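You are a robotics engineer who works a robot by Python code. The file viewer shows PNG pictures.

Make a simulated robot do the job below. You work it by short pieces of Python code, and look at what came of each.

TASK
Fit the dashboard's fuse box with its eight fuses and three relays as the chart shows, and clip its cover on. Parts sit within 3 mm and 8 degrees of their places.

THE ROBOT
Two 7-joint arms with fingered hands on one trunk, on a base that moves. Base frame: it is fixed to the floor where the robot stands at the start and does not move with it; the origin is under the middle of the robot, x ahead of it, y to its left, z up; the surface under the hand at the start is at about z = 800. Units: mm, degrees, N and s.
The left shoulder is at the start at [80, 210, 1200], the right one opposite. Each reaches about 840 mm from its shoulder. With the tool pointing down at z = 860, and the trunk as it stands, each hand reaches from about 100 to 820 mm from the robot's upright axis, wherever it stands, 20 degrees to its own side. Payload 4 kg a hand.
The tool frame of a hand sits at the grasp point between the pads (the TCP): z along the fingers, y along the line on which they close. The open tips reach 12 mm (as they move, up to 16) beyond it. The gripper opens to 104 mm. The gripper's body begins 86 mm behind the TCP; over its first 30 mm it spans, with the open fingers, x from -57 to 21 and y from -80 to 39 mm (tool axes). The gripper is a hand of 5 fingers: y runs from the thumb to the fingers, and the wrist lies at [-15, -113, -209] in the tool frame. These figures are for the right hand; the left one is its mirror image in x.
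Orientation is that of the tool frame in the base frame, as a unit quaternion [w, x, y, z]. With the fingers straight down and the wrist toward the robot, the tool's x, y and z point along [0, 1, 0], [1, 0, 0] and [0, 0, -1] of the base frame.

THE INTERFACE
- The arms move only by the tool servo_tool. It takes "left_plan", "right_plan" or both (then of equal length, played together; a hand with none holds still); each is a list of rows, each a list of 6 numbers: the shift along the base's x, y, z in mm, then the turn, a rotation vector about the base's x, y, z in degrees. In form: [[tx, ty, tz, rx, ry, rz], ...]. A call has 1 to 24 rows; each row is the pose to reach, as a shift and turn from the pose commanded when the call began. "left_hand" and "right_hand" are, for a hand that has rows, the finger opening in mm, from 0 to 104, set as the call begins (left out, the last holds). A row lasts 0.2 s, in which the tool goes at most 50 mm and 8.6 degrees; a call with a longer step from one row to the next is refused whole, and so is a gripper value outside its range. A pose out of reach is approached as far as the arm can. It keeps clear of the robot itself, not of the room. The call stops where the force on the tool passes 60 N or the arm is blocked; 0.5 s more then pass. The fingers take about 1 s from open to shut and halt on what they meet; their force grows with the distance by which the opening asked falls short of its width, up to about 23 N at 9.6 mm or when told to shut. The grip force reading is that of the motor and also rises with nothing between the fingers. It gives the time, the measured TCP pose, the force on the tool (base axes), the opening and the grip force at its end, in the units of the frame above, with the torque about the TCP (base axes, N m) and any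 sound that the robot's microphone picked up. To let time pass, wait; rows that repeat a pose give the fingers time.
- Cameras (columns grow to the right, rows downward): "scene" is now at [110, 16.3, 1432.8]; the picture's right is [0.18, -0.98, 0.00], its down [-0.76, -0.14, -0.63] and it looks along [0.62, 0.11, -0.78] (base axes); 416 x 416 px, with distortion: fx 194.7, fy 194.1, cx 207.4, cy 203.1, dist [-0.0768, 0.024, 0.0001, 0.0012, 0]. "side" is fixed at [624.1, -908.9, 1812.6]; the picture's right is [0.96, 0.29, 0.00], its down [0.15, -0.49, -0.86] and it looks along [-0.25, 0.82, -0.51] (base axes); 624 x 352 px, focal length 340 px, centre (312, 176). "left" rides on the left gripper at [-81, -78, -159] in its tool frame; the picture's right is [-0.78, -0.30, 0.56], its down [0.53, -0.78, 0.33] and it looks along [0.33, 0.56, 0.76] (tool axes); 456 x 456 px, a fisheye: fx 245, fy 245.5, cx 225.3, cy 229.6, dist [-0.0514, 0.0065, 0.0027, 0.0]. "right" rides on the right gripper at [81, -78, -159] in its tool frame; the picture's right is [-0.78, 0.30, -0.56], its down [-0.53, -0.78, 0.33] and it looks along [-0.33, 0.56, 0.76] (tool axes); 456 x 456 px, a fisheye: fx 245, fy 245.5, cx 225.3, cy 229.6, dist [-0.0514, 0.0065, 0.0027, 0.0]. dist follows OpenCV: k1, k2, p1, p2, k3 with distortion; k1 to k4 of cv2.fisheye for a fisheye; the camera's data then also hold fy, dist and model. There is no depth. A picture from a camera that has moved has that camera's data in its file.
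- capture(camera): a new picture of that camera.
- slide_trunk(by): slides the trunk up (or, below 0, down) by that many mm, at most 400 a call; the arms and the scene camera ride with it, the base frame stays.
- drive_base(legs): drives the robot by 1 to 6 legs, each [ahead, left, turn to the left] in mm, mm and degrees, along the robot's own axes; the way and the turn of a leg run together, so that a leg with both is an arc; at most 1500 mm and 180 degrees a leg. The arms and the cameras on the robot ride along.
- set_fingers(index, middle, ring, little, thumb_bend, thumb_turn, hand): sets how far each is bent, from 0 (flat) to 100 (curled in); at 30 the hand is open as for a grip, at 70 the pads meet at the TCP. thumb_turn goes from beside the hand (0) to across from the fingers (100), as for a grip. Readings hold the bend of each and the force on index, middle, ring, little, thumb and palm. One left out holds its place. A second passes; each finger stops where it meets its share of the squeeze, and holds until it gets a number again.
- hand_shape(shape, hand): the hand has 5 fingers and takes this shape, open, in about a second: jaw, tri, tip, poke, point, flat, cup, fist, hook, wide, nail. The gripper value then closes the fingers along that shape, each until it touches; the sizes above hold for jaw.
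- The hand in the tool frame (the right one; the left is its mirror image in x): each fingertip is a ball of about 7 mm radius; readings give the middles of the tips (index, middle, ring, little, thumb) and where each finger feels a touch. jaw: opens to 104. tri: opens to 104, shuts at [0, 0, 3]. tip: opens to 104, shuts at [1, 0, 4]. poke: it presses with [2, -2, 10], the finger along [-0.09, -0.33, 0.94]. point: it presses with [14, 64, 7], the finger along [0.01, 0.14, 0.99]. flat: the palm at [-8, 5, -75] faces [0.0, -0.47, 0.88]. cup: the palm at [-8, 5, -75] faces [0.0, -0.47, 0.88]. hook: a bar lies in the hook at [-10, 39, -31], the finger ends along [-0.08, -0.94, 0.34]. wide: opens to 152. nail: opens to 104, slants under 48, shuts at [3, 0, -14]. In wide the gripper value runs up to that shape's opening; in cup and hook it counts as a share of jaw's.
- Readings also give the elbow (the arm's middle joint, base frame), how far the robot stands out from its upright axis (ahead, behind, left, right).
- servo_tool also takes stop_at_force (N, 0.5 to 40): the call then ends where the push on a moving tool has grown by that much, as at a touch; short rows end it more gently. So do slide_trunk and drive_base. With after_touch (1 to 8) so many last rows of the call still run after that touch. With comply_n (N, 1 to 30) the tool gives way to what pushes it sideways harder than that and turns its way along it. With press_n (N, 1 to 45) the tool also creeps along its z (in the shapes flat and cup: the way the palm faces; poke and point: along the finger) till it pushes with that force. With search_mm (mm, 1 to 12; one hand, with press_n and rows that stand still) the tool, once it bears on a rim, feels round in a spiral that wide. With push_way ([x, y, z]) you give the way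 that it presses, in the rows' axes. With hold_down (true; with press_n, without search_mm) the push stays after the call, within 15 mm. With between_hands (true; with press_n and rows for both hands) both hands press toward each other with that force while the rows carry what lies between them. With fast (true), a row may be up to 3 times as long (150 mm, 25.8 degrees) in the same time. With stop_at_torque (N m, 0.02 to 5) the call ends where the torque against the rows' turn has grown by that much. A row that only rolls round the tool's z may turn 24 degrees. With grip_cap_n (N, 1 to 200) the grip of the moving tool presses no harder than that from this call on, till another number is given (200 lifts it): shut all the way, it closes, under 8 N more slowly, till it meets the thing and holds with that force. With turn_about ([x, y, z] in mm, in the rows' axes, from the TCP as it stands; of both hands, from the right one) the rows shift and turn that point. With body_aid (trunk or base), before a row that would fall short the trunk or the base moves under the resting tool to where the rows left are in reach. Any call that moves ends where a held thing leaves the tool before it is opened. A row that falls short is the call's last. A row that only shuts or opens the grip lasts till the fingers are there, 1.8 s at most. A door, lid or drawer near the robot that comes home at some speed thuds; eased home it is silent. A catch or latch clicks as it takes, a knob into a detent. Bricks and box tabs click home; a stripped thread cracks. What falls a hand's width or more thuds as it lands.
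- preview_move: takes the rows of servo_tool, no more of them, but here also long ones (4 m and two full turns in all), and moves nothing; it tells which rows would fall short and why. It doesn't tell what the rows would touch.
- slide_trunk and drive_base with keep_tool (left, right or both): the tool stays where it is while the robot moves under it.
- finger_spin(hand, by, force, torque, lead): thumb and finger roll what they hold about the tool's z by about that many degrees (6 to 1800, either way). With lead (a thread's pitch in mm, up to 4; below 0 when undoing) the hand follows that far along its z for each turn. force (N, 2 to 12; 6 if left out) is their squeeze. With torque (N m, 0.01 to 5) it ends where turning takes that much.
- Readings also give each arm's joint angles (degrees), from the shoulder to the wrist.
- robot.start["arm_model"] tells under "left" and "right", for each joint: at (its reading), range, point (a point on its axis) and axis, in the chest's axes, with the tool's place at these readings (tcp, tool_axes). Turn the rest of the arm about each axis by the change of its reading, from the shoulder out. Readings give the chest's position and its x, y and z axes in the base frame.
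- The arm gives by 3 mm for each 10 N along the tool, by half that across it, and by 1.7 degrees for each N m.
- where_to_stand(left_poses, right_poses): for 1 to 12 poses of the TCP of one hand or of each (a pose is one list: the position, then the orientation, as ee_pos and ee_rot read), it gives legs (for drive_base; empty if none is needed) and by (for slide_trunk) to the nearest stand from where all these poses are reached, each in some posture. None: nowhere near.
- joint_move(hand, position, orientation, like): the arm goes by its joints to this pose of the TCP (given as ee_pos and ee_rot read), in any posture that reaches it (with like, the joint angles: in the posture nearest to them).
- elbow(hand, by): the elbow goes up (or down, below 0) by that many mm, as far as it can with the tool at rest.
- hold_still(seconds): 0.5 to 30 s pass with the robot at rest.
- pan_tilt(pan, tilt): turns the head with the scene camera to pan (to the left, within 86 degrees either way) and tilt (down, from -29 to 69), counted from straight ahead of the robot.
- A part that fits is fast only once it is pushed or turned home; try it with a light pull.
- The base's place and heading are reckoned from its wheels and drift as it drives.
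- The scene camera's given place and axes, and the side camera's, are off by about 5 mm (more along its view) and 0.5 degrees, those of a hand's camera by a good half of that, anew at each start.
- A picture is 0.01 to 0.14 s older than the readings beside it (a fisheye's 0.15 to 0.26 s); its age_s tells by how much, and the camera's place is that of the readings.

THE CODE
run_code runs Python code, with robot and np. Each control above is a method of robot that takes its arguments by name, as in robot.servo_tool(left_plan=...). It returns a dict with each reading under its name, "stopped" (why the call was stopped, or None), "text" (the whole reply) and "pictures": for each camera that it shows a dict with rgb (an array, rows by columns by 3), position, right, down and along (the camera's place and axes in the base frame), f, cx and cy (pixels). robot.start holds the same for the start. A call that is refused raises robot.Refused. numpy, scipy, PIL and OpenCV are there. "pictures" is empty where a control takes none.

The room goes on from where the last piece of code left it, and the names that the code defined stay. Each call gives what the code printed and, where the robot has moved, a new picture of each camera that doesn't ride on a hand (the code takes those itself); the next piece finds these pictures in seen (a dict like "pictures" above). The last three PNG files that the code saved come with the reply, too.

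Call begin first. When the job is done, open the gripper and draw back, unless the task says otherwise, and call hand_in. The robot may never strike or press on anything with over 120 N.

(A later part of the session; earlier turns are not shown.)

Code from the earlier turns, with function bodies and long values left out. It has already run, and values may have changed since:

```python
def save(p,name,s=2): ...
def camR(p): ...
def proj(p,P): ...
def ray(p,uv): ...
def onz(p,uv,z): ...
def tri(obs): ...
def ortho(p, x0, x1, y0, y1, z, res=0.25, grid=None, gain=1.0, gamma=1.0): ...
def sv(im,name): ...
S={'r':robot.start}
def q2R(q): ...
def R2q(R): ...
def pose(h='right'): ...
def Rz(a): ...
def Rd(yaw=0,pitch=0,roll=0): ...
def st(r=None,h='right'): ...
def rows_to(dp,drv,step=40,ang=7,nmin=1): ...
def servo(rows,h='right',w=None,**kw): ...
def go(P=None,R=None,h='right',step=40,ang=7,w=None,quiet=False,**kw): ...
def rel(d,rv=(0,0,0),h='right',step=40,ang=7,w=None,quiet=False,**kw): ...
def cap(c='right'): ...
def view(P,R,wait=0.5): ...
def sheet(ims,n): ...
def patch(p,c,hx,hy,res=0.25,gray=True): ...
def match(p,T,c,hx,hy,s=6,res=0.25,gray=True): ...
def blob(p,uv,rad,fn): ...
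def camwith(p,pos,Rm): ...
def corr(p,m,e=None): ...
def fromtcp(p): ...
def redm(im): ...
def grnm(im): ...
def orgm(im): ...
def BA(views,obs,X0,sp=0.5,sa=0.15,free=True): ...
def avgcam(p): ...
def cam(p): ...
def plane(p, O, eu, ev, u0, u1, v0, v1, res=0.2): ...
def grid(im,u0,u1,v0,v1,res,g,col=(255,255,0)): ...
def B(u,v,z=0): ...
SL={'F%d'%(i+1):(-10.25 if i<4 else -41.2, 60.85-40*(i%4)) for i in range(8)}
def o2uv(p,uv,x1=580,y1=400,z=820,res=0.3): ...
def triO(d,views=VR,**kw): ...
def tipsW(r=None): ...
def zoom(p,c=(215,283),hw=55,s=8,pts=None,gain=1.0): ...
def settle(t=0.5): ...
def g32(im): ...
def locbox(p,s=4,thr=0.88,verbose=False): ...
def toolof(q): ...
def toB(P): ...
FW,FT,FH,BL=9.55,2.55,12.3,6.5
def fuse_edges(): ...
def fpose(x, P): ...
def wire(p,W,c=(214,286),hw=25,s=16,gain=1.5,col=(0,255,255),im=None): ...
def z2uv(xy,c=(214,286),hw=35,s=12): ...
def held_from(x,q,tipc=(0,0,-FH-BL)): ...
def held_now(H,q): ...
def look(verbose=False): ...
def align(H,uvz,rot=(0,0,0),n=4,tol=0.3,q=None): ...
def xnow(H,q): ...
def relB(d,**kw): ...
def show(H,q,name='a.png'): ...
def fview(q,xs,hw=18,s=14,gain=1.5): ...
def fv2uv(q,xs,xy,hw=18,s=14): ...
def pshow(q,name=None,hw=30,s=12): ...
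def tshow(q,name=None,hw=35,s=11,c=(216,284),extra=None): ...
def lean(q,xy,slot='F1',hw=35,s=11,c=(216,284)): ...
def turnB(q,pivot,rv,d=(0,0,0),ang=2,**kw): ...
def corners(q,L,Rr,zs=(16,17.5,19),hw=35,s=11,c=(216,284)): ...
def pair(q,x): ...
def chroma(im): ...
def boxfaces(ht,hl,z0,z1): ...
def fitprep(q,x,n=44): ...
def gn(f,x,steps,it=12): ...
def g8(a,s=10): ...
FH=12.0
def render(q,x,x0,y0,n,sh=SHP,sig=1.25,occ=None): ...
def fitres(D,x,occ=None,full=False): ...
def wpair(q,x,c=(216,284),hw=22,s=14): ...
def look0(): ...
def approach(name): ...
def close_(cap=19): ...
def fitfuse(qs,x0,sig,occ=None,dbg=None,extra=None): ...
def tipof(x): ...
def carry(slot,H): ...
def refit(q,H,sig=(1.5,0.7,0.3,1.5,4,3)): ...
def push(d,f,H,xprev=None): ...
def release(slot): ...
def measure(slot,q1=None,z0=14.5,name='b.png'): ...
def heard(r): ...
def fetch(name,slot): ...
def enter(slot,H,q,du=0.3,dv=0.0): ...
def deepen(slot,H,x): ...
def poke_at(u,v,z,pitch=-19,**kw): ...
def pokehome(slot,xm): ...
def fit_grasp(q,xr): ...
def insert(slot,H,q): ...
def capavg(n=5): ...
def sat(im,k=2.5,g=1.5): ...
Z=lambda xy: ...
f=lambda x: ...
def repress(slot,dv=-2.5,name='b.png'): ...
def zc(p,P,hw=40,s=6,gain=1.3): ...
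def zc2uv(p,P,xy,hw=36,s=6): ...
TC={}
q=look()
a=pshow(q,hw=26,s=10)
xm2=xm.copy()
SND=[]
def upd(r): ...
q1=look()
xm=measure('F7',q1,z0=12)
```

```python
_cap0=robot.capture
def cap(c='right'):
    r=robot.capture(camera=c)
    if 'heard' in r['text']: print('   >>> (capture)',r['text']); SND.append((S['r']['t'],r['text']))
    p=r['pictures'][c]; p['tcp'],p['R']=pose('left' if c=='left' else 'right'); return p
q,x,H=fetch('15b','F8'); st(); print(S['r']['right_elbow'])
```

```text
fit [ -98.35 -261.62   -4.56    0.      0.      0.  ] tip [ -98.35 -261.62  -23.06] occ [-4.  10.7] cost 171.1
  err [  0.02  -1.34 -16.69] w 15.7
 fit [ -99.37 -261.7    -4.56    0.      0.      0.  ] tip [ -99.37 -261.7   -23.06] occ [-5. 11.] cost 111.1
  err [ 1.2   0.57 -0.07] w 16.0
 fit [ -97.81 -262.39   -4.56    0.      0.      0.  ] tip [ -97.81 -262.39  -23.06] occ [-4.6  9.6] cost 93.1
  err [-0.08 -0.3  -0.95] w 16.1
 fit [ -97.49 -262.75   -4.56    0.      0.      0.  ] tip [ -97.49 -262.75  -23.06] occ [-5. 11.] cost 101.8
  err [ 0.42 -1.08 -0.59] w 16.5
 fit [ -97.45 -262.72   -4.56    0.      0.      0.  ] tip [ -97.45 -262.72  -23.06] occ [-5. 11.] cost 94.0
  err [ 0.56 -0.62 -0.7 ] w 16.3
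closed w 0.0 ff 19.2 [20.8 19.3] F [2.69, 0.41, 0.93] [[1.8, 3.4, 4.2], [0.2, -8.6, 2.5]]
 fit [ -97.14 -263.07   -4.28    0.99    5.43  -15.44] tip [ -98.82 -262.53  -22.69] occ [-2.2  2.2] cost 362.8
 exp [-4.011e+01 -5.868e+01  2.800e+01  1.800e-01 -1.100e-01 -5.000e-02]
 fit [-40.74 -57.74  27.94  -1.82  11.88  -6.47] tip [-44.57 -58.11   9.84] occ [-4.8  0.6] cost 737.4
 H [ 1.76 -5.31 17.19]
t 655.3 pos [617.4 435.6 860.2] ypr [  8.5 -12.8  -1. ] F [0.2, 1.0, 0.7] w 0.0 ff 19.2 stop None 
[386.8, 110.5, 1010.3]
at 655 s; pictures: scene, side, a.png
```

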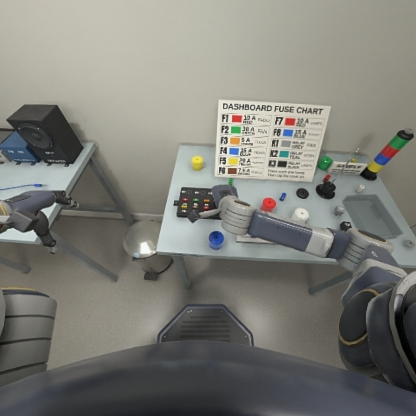

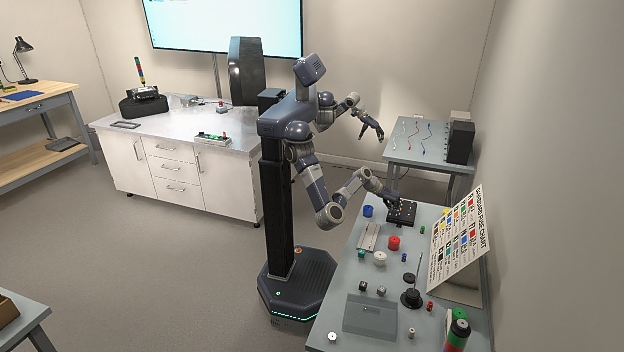

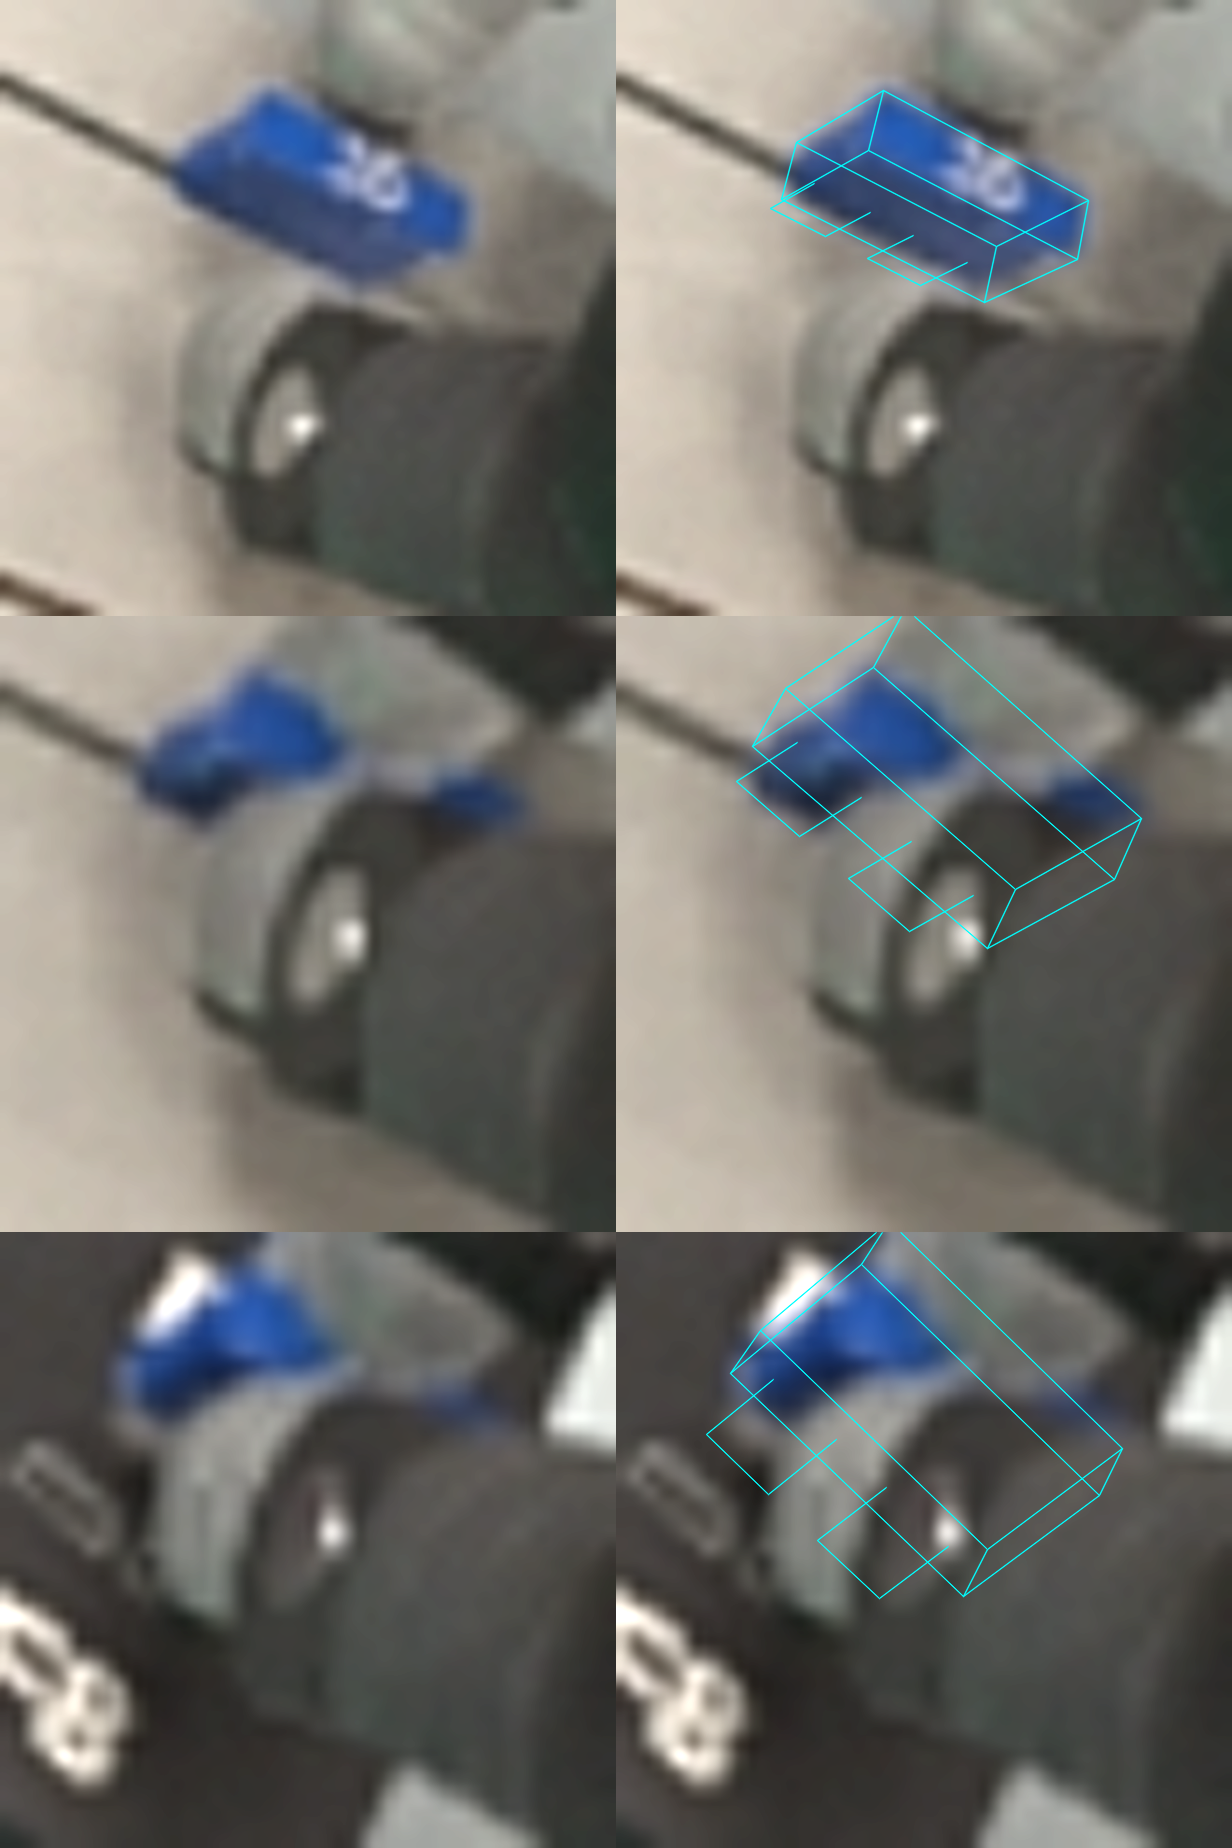

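```python
go(B(SL['F8'][0]-2,SL['F8'][1],26),Rd(-7.3,-7)); q=look(); tb=toB(toolof(q)[0])
res=[]
for d in ([1.5,1,0,0,0,0],[0.5,1.5,0,0,-2,2],[2,0.5,0,0,3,0]):
    x0=np.r_[tb,0,0,0]+d; res.append(fitfuse(q,x0,[1.5,0.7,0.6,1.0,5,4],occ=[-1.5,1.5]))
x=res[0]; H=held_from(x,q,(0,0,-FH-BL)); print(tb,H[0]); sv(np.vstack([wpair(q,k,s=12) for k in res[:2]]),'a.png')
```

```text
t 656.5 pos [616.3 439.5 856.2] ypr [-7.4 -6.5 -0.4] F [0.9, 0.4, 0.4] w 0.0 ff 18.9 stop None ["right joints allow a turn about the tool's z of: [40.0, -230.0]"]
 fit [-43.66 -56.27  24.77  -1.43  -0.26  -0.21] tip [-43.58 -56.73   6.28] occ [-2.1  1.9] cost 93.4
 fit [-43.89 -56.06  25.06  -1.55  -0.58  -0.17] tip [-43.71 -56.56   6.57] occ [-2.1  1.9] cost 86.9
 fit [-42.94 -56.96  23.55  -1.43  -0.42  -0.93] tip [-42.81 -57.42   5.06] occ [-2.2  2. ] cost 102.7
[-44.15823693 -57.30227617  24.45224458] [ 0.73324394 -1.5294565  18.11316693]
at 657 s; pictures: scene, side, a.png
```

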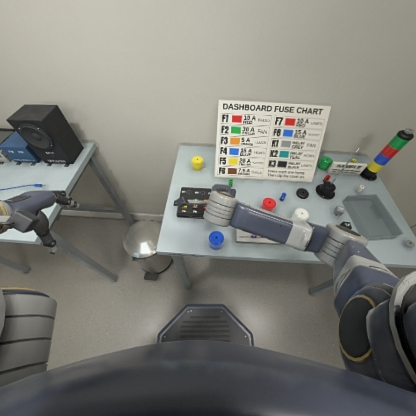

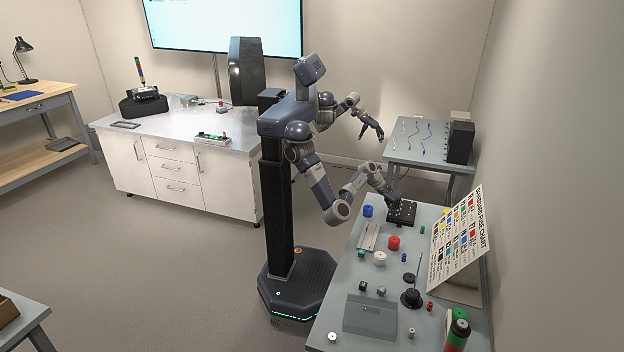

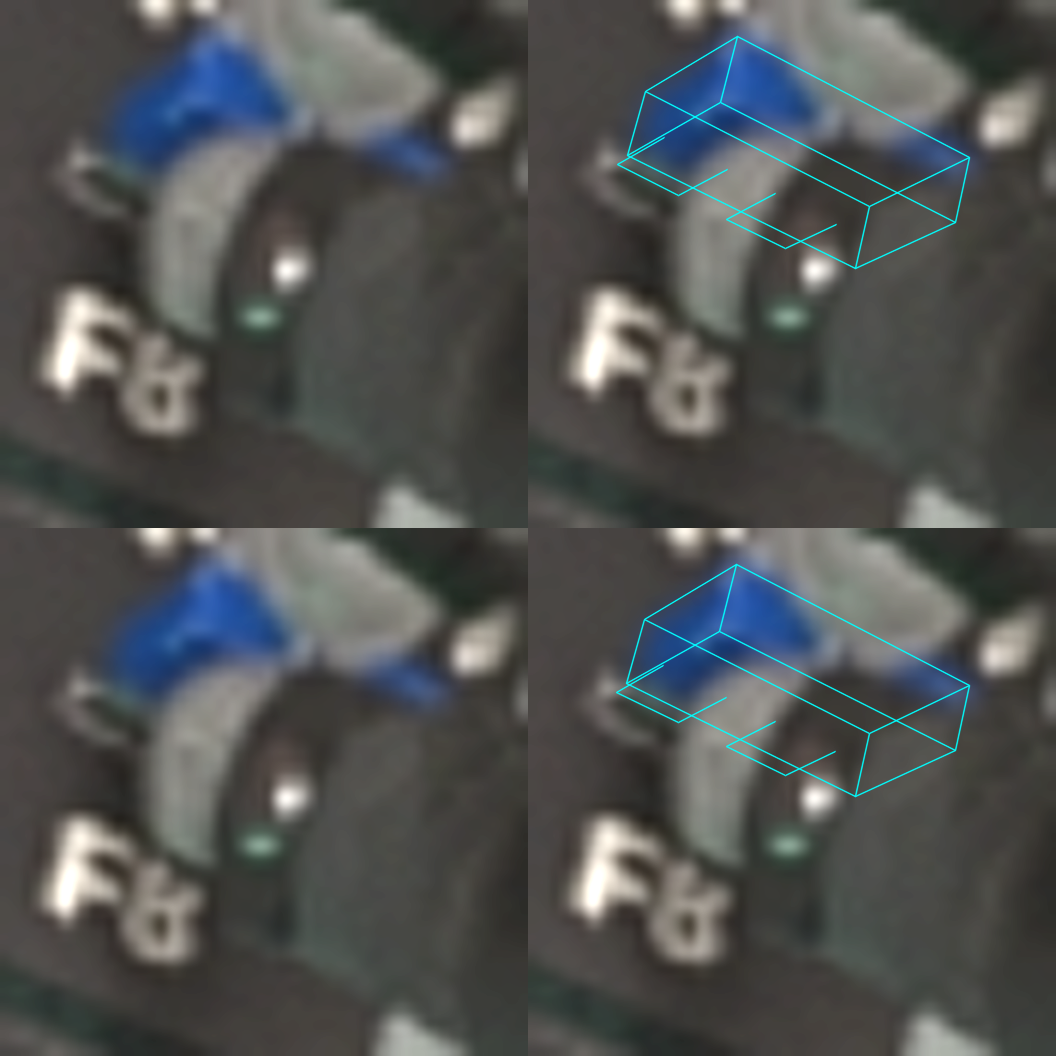

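```python
x=(res[0]*0.6+res[2]*0.4); H=held_from(x,q,(0,0,-FH-BL))
def refit(q,H,sig=(1.5,0.7,0.3,1.5,4,3)):
    x=fitfuse(q,xnow(H,q),sig,occ=[-1,1.5]); return x,held_from(x,q,(0,0,-FH-BL))
q,x,H,xm=insert('F8',H,q)
```

```text
tip [-43.27 -57.     5.79] rot [-1.4 -0.3 -0.5] n 9 F [0.23, 0.13, -0.01]
 tip [-40.51 -59.18   3.62] rot [ 0.2 -0.1 -0. ] n 9 F [-0.06, 0.07, -0.14]
 fit [-40.51 -59.16  22.13  -0.41  -0.46   0.79] tip [-40.36 -59.29   3.63] occ [-2.   1.9] cost 94.7
 tip [-40.36 -59.29   3.63] rot [-0.4 -0.5  0.8] n 9 F [-0.06, 0.07, -0.14]
 tip [-40.73 -58.5    0.98] rot [ 0.  -0.4  0.3] n 9 F [-0.28, 0.35, -0.17]
 tip [-40.83 -59.89   1.35] rot [ 0.1 -0.4  0.3] n 9 F [-0.45, 0.26, 0.31]
 tip [-41.16 -58.67   2.16] rot [-0.  -0.3  0.3] n 9 F [0.04, 0.29, 0.07]
t 664.7 pos [619.7 434.8 847.2] ypr [-7.6 -6.1  1.5] F [0.9, -0.1, -0.7] w 0.0 ff 19.5 stop stopped in row 11 (right hand): the force on the tool changed by as much as was asked; the commanded pose now lies on the row's line, as far along as the tool got ["right joints allow a turn about the tool's z of: [50.0, -70.0]", "stopped in row 11 (right hand): the force on the tool changed by as much as was asked; the commanded pose now lies on the row's line, as far along as the tool got"]
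in? tip [-40.12 -59.76  -2.87] [ 0.1 -0.4  0.3] F [0.41, 0.08, -0.69] [19.1 19. ]
 fit [-40.85 -59.8   16.43  -0.64  -1.37   1.7 ] tip [-40.41 -60.    -2.06] occ [-0.5  2.2] cost 71.9
tip(rigid) [-40.28 -59.02  -4.58] TCP [-41.2 -59.9  14.1] F [-0.03, -0.12, 6.73] [19.8 19.6] []
 fit [-41.32 -58.64  16.6   -2.77  -0.56   1.73] tip [-41.12 -59.53  -1.87] occ [-0.5  1.9] cost 88.6
tip(rigid) [-40.36 -59.05  -6.7 ] TCP [-41.3 -60.   11.9] F [0.03, -0.5, 11.01] [20.4 20.6] []
 fit [-41.25 -58.82  14.9   -3.07  -3.06   2.45] tip [-40.24 -59.79  -3.55] occ [-0.1  1.7] cost 69.1
tip(rigid) [-40.54 -58.96  -7.72] TCP [-41.5 -59.9  10.9] F [-0.23, -0.18, 14.01] [21.3 26.6] []
 fit [-41.05 -58.75  13.5   -3.5   -2.02   1.71] tip [-40.38 -59.87  -4.95] occ [-0.2  1.5] cost 83.6
F after unloading [1.3, -0.8, 4.5]
 fit [-41.43 -58.55  14.31  -2.01  -1.77   0.45] tip [-40.85 -59.19  -4.17] occ None cost 34.5
at 679 s; pictures: scene, side, c.png, a.png, b.png
```

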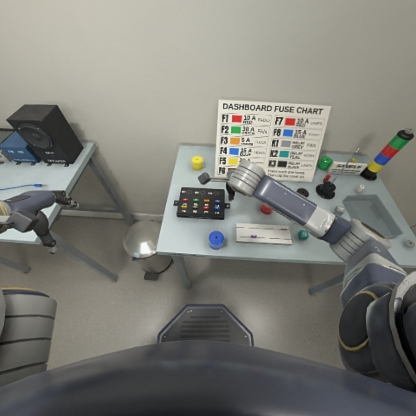

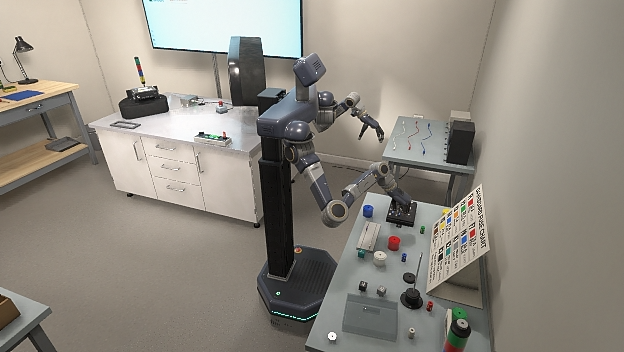

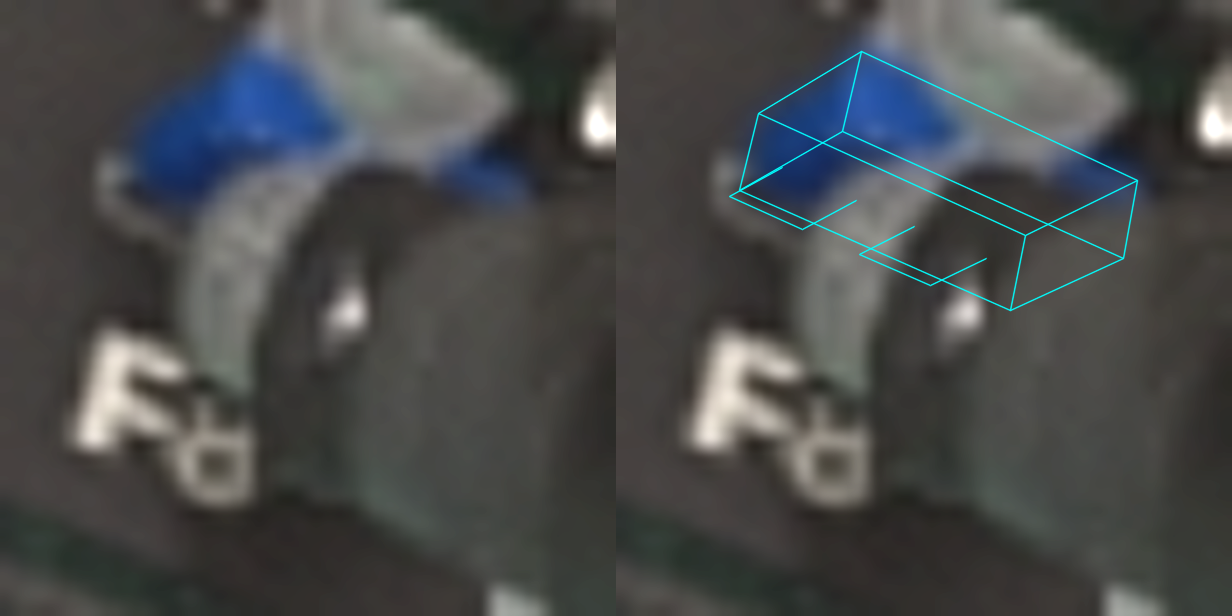

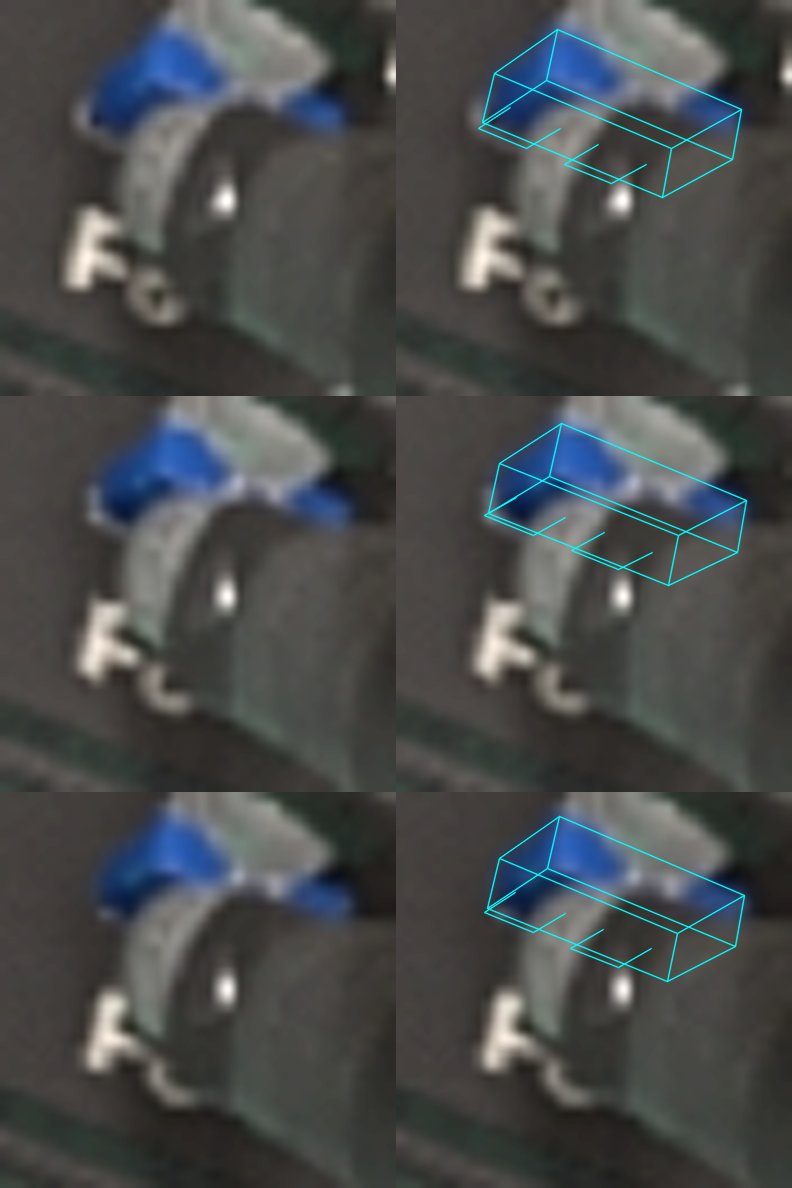

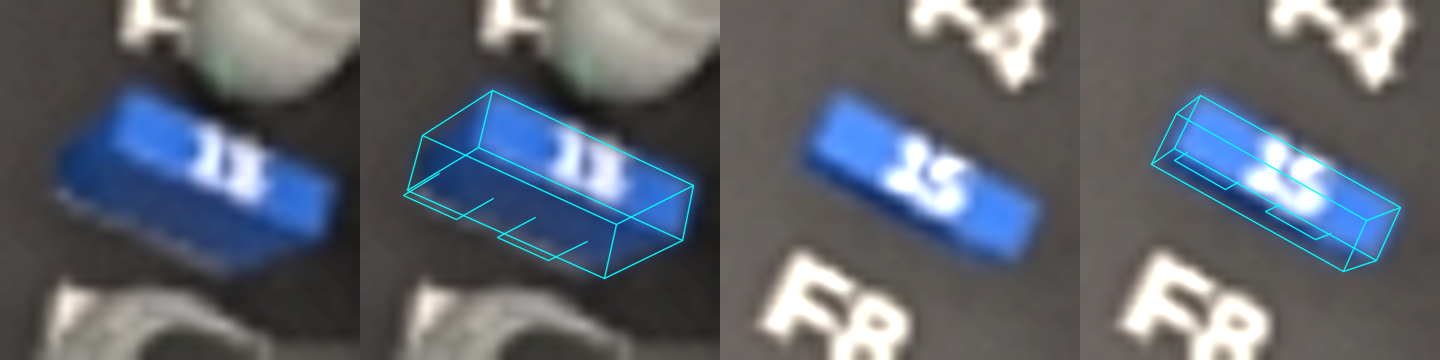

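```python
xm2=xm.copy(); xm2[1]=-59.6
print(pokehome('F8',xm2))
```

```text
tip [  -7.28 -100.52   45.95] rot [0.1 0.1 0.2] n 11 F [-0.18, -0.05, -0.32]
 tip [-39.13 -59.02  31.31] rot [  4.  -18.9  -0.3] n 10 F [0.04, -0.08, 0.09]
 tip [-39.13 -59.02  31.31] rot [  4.  -18.9  -0.3] n 10 F [0.04, -0.08, 0.09]
 tip [-42.15 -59.32  22.31] rot [  4.1 -18.9  -0.2] n 8 F [-0.03, 0.02, 0.29]
 tip [-40.66 -59.77  22.13] rot [  4.1 -18.9  -0.2] n 8 F [-0.07, 0.19, 0.02]
t 689.6 pos [618.3 432.4 852.8] ypr [ -4.8 -18.8   4.2] F [0.6, -0.2, 1.8] w 0.0 ff 0.2 stop stopped in row 9 (right hand): the force on the tool changed by as much as was asked; the commanded pose now lies on the row's line, as far along as the tool got ["right joints allow a turn about the tool's z of: [70.0, -360.0]", "stopped in row 9 (right hand): the force on the tool changed by as much as was asked; the commanded pose now lies on the row's line, as far along as the tool got"]
ball [-40.35 -60.43  18.34] F [-0.01, -0.52, 1.38] 1.5 [2.0, -0.7, 4.0]
ball [-39.75 -60.92  17.  ] F [0.41, -1.08, 7.63] 7.3 [1.9, 0.3, 2.6]
[]
   >>> 694.3 heard: snap
ball [-40.92 -59.78  15.03] F [0.0, -1.38, 9.66] 9.6 [2.2, 2.1, 3.9]
['heard: snap']
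 fit [-41.07 -59.09  11.69  -0.38  -1.09   0.  ] tip [-40.72 -59.21  -6.81] occ None cost 43.5
True
at 699 s; pictures: scene, side, a.png, b.png
```

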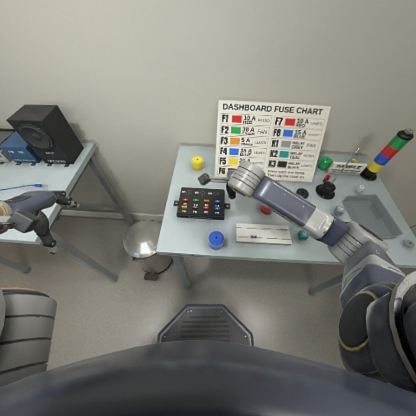

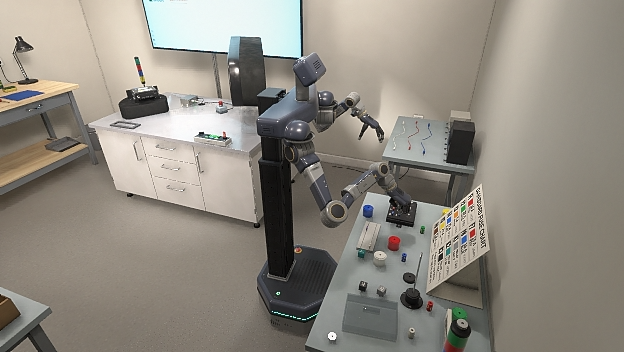

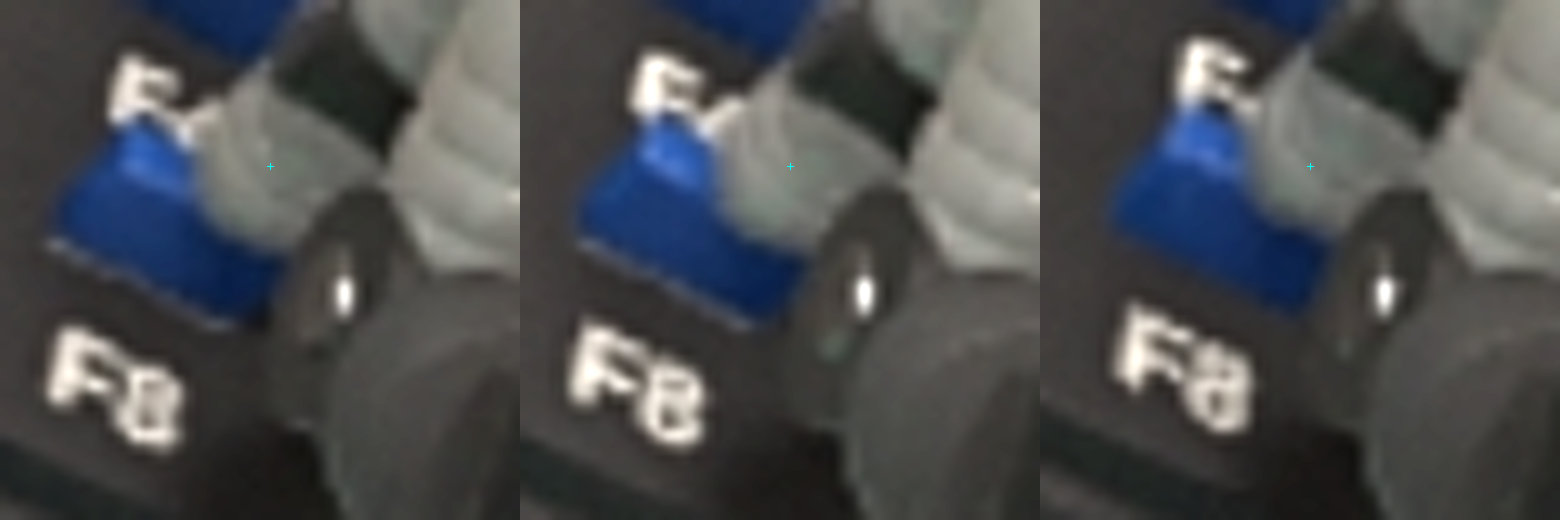

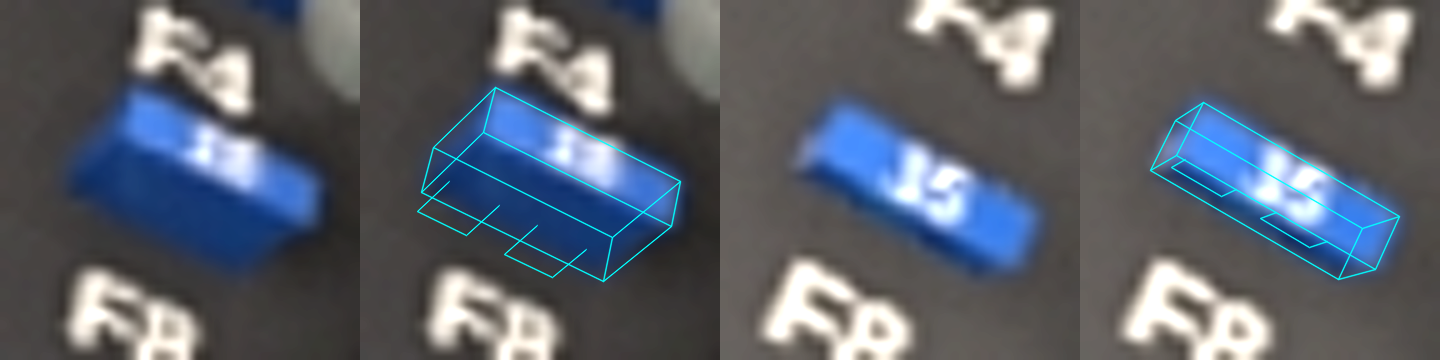

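```python
upd(robot.hand_shape(shape='tip',hand='right')); servo([[0]*6]*3,w=16,grip_cap_n=200)
go([600,380,935],Rd(-4),quiet=True)
RW=[]
for P,R in [([560,-20,935],Rd(-4)),([600,-80,925],Rd(-4)),([520,-70,920],Rd(-4)),([620,-90,935],Rd(-40))]:
    go(P,R); settle(); RW.append(cam(capavg(3)))
sv(np.vstack([np.hstack([zc(p,P,hw=30,s=7,gain=g) for p in RW]) for P,g in (([622,-30,825],1.3),([553,-28,825],1.8))]),'a.png')
sv(sheet([p['rgb'] for p in RW],4),'b.png'); print(S['r']['right_elbow'],S['r']['right_joint angles'])
```

```text
t 706.7 pos [558.2 -20.4 934. ] ypr [-3.8  0.2  0.1] F [0.5, -1.0, 0.0] w 14.2 ff 0.1 stop None ["right joints allow a turn about the tool's z of: [180.0, -150.0]"]
t 708.1 pos [599.3 -79.3 928.3] ypr [-4.1 -0.1 -0.1] F [0.1, 0.5, 0.1] w 14.2 ff 0.1 stop None ["right joints allow a turn about the tool's z of: [170.0, -80.0]"]
t 709.8 pos [520.2 -69.9 918. ] ypr [-3.8 -0.2  0.4] F [-1.1, 0.6, 0.5] w 14.2 ff 0.0 stop None ["right joints allow a turn about the tool's z of: [190.0, -140.0]"]
t 711.9 pos [620.7 -89.7 937.3] ypr [-40.2   0.4  -0.2] F [0.4, -0.5, -0.1] w 14.2 ff 0.1 stop None ["right joints allow a turn about the tool's z of: [120.0, -100.0]"]
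[236.9, 0.5, 1066.3] [81.5, 65.5, -69.4, 80.0, 42.6, -72.3, 31.3]
at 712 s; pictures: scene, side, a.png, b.png
```

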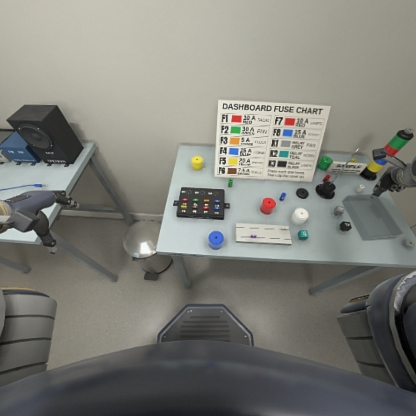

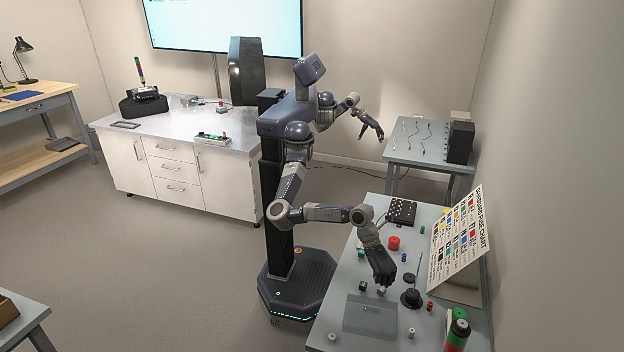

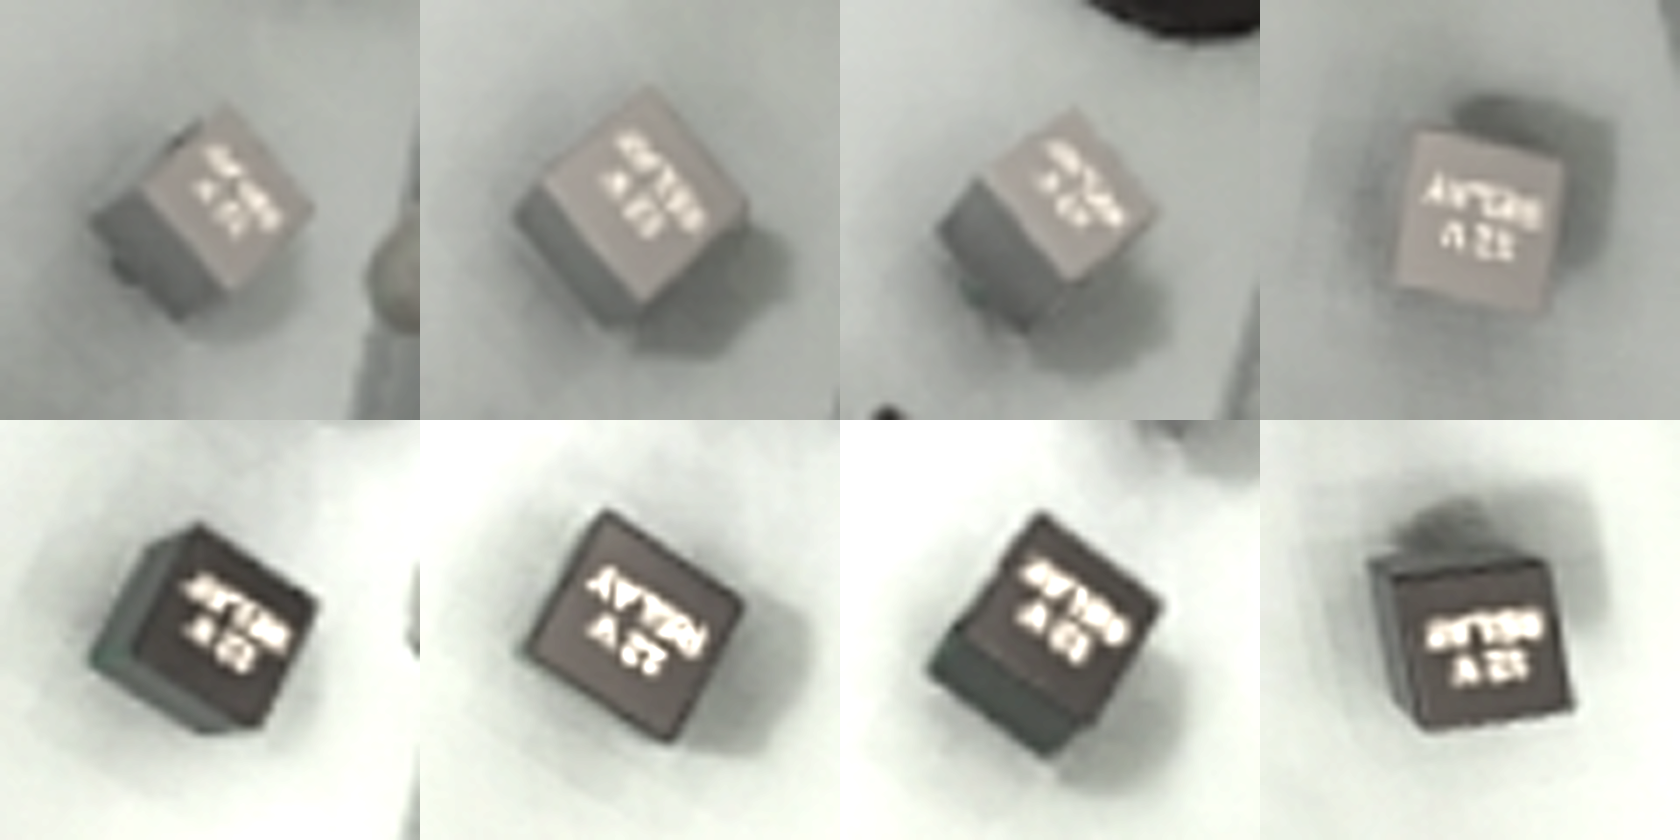

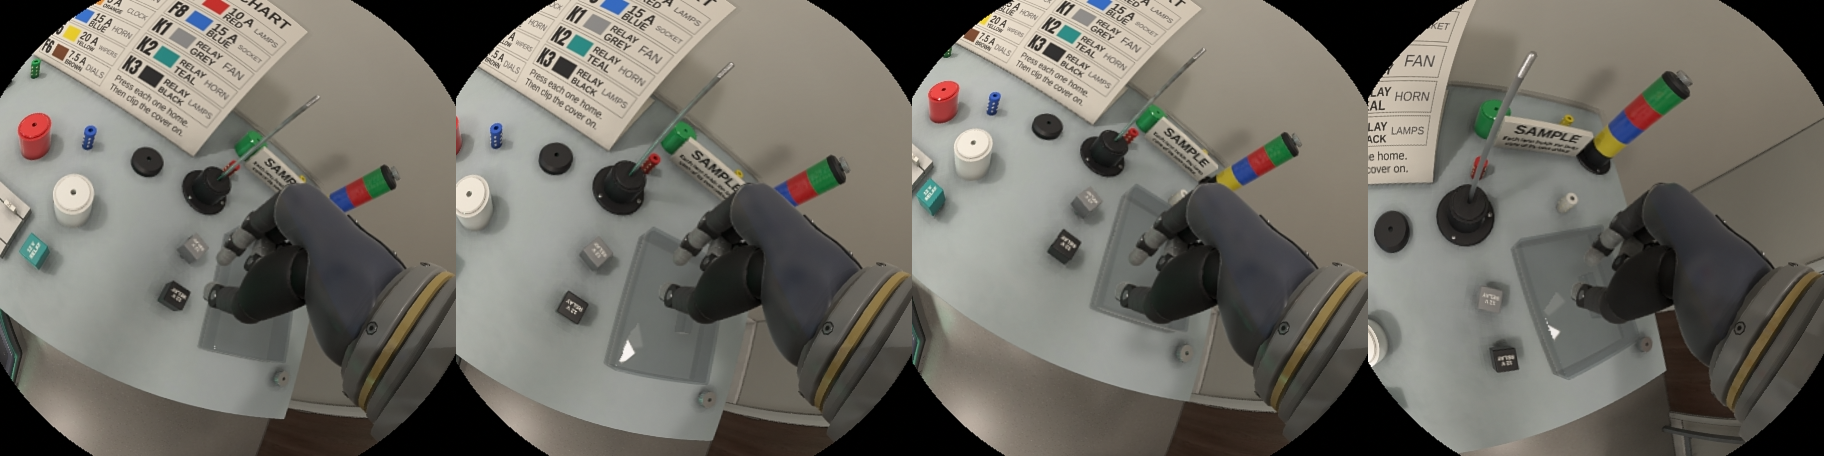

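```python
CG={'FL':[(225,100),(228,84),(235,105),(156,128)],'FR':[(316,207),(330,205),(322,210),(305,158)],'NR':[(230,293),(223,305),(230,283),(286,318)],'NL':[(142,187),(120,180),(140,177),(134,283)]}
CK={'FL':[(198,101),(185,87),(200,90),(130,153)],'FR':[(321,185),(327,185),(324,185),(289,138)],'NR':[(260,310),(250,326),(252,303),(316,290)],'NL':[(130,224),(108,230),(120,208),(163,312)]}
def sq(C):
    c=np.mean(list(C.values()),0); f=(C['FL']+C['FR']-C['NL']-C['NR'])/2; l=(C['FL']+C['NL']-C['FR']-C['NR'])/2
    return c.round(1),round((np.degrees(np.arctan2(f[1],f[0]))+np.degrees(np.arctan2(-l[0],l[1])))/2,1),np.linalg.norm(f).round(1),np.linalg.norm(l).round(1)
for nm,Cc,P in (('grey',CG,[622,-30,825]),('black',CK,[553,-28,825])):
    C={k:tri([(p,zc2uv(p,P,xy,30,7)) for p,xy in zip(RW,l)])[0] for k,l in Cc.items()}; print(nm,sq(C))
print('teal',sq(TC))
go([540,20,935],Rd(-4),quiet=True)
upd(robot.hand_shape(shape='tri',hand='right'))
ims=[]
for w in (40,26):
    servo([[0]*6]*4,w=w); settle(); print(S['r']['right_fingertips'],S['r']['right_gripper_width']); ims.append(zoom(cap(),(230,270),70,5))
sv(np.hstack(ims),'a.png')
```

```text
grey (array([621.2, -28.4, 835.5]), np.float64(-22.0), np.float64(24.7), np.float64(24.8))
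black (array([553.4, -26.2, 834.9]), np.float64(-8.9), np.float64(25.3), np.float64(25.4))
teal (array([520. , 142.1, 836. ]), np.float64(-5.8), np.float64(25.3), np.float64(24.8))
[[9.0, 26.6, 4.3], [-8.2, 26.3, 3.9], [-25.1, -7.1, -55.5], [-36.6, -8.0, -61.5], [0.1, -27.2, 3.8]] 40.4
[[8.7, 19.6, 4.0], [-9.3, 20.6, 3.4], [-25.2, -7.0, -55.5], [-36.9, -8.3, -61.5], [-0.2, -20.5, 3.5]] 27.1
at 720 s; pictures: scene, side, a.png
```

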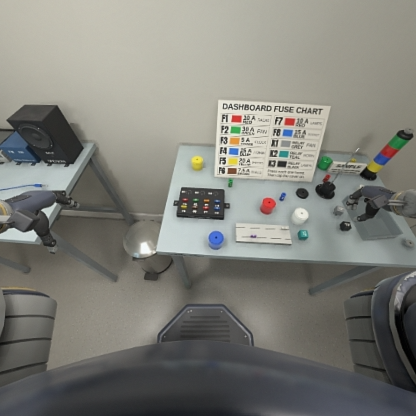

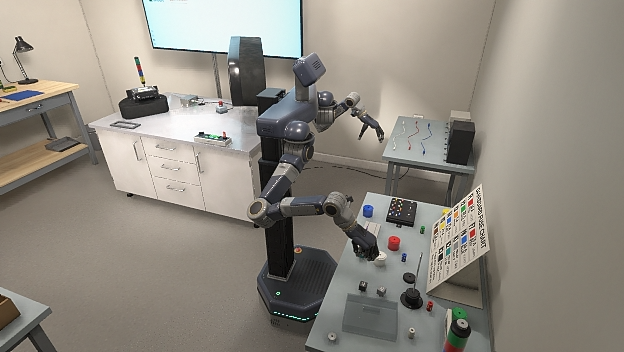

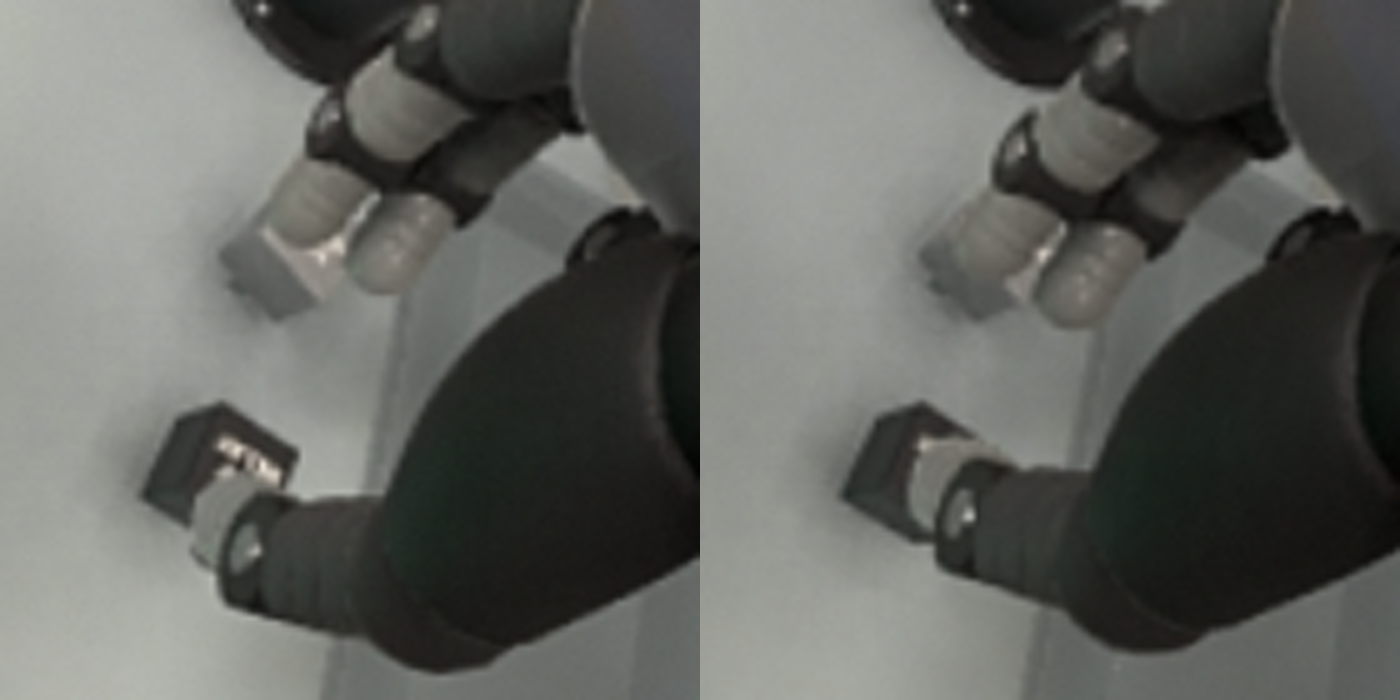

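```python
def canreach(P,R):
    p0,Rc=pose(); t=robot.preview_move(right_plan=[list(map(float,np.r_[np.array(P)-p0,(R*Rc.inv()).as_rotvec(degrees=True)]))])['text']; return t.split('right fingertips')[0].strip()
print(canreach([570,100,900],Rd(80,-28)))
go([540,80,925],Rd(40,-10)); go([570,100,900],Rd(80,-28)); settle(); pa=cam(capavg(5)); print(pa['position'],S['r']['right_elbow'],S['r']['right_joint angles'])
def pins(c,yaw):
    E=[]
    for (a,b),(da,db) in (((8.4,0),(0,1)),((0,8.4),(1,0)),((0,-8.4),(1,0)),((-7.8,0),(1,0))):
        p0=np.array([a-3.15*da,b-3.15*db,0]); p1=np.array([a+3.15*da,b+3.15*db,0]); t=np.array([0,0,-24.]); bt=np.array([0,0,-35.])
        E+=[(p0+t,p0+bt),(p0+bt,p1+bt),(p1+bt,p1+t)]
    return np.array(E)
def cube_edges(h=12.5,H=24):
    c=[np.array([a,b,z]) for z in (0,-H) for (a,b) in ((h,h),(h,-h),(-h,-h),(-h,h))]; E=[]
    for i in range(4): E+=[(c[i],c[(i+1)%4]),(c[4+i],c[4+(i+1)%4]),(c[i],c[i+4])]
    return np.array(E)
PE=pins(0,0); CE=cube_edges()
def relview(p,top,yaw,hw=24,s=14,gain=1.4):
    c=proj(p,np.array(top)-[0,0,18])[0]; W=lambda E: Rz(yaw).apply(E.reshape(-1,3))+top
    im=wire(p,W(CE),c,hw,s,gain); im=wire(p,W(PE),c,hw,s,col=(255,255,0),im=im); return np.hstack([zoom(p,c,hw,s,gain=gain),im])
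sv(relview(pa,np.array([520,142.1,836]),84.2),'a.png'); save(pa,'b.png',1.5)
```

```text
every row is in reach
t 722.2 pos [539.1  83.  926. ] ypr [ 39.9 -10.   -0. ] F [-0.6, 0.6, 0.0] w 27.1 ff 0.1 stop None ["right joints allow a turn about the tool's z of: [120.0, -140.0]"]
t 724.3 pos [571.2  97.6 898.5] ypr [ 80.5 -27.9  -0. ] F [0.4, -0.6, 0.5] w 27.1 ff 0.0 stop None ["right joints allow a turn about the tool's z of: [270.0, -70.0]"]
[ 467.60376157  -31.4558148  1002.60890652] [274.2, 20.0, 1039.2] [71.8, 59.8, -66.7, 49.7, 115.7, -104.0, -101.1]
at 725 s; pictures: scene, side, a.png, b.png
```

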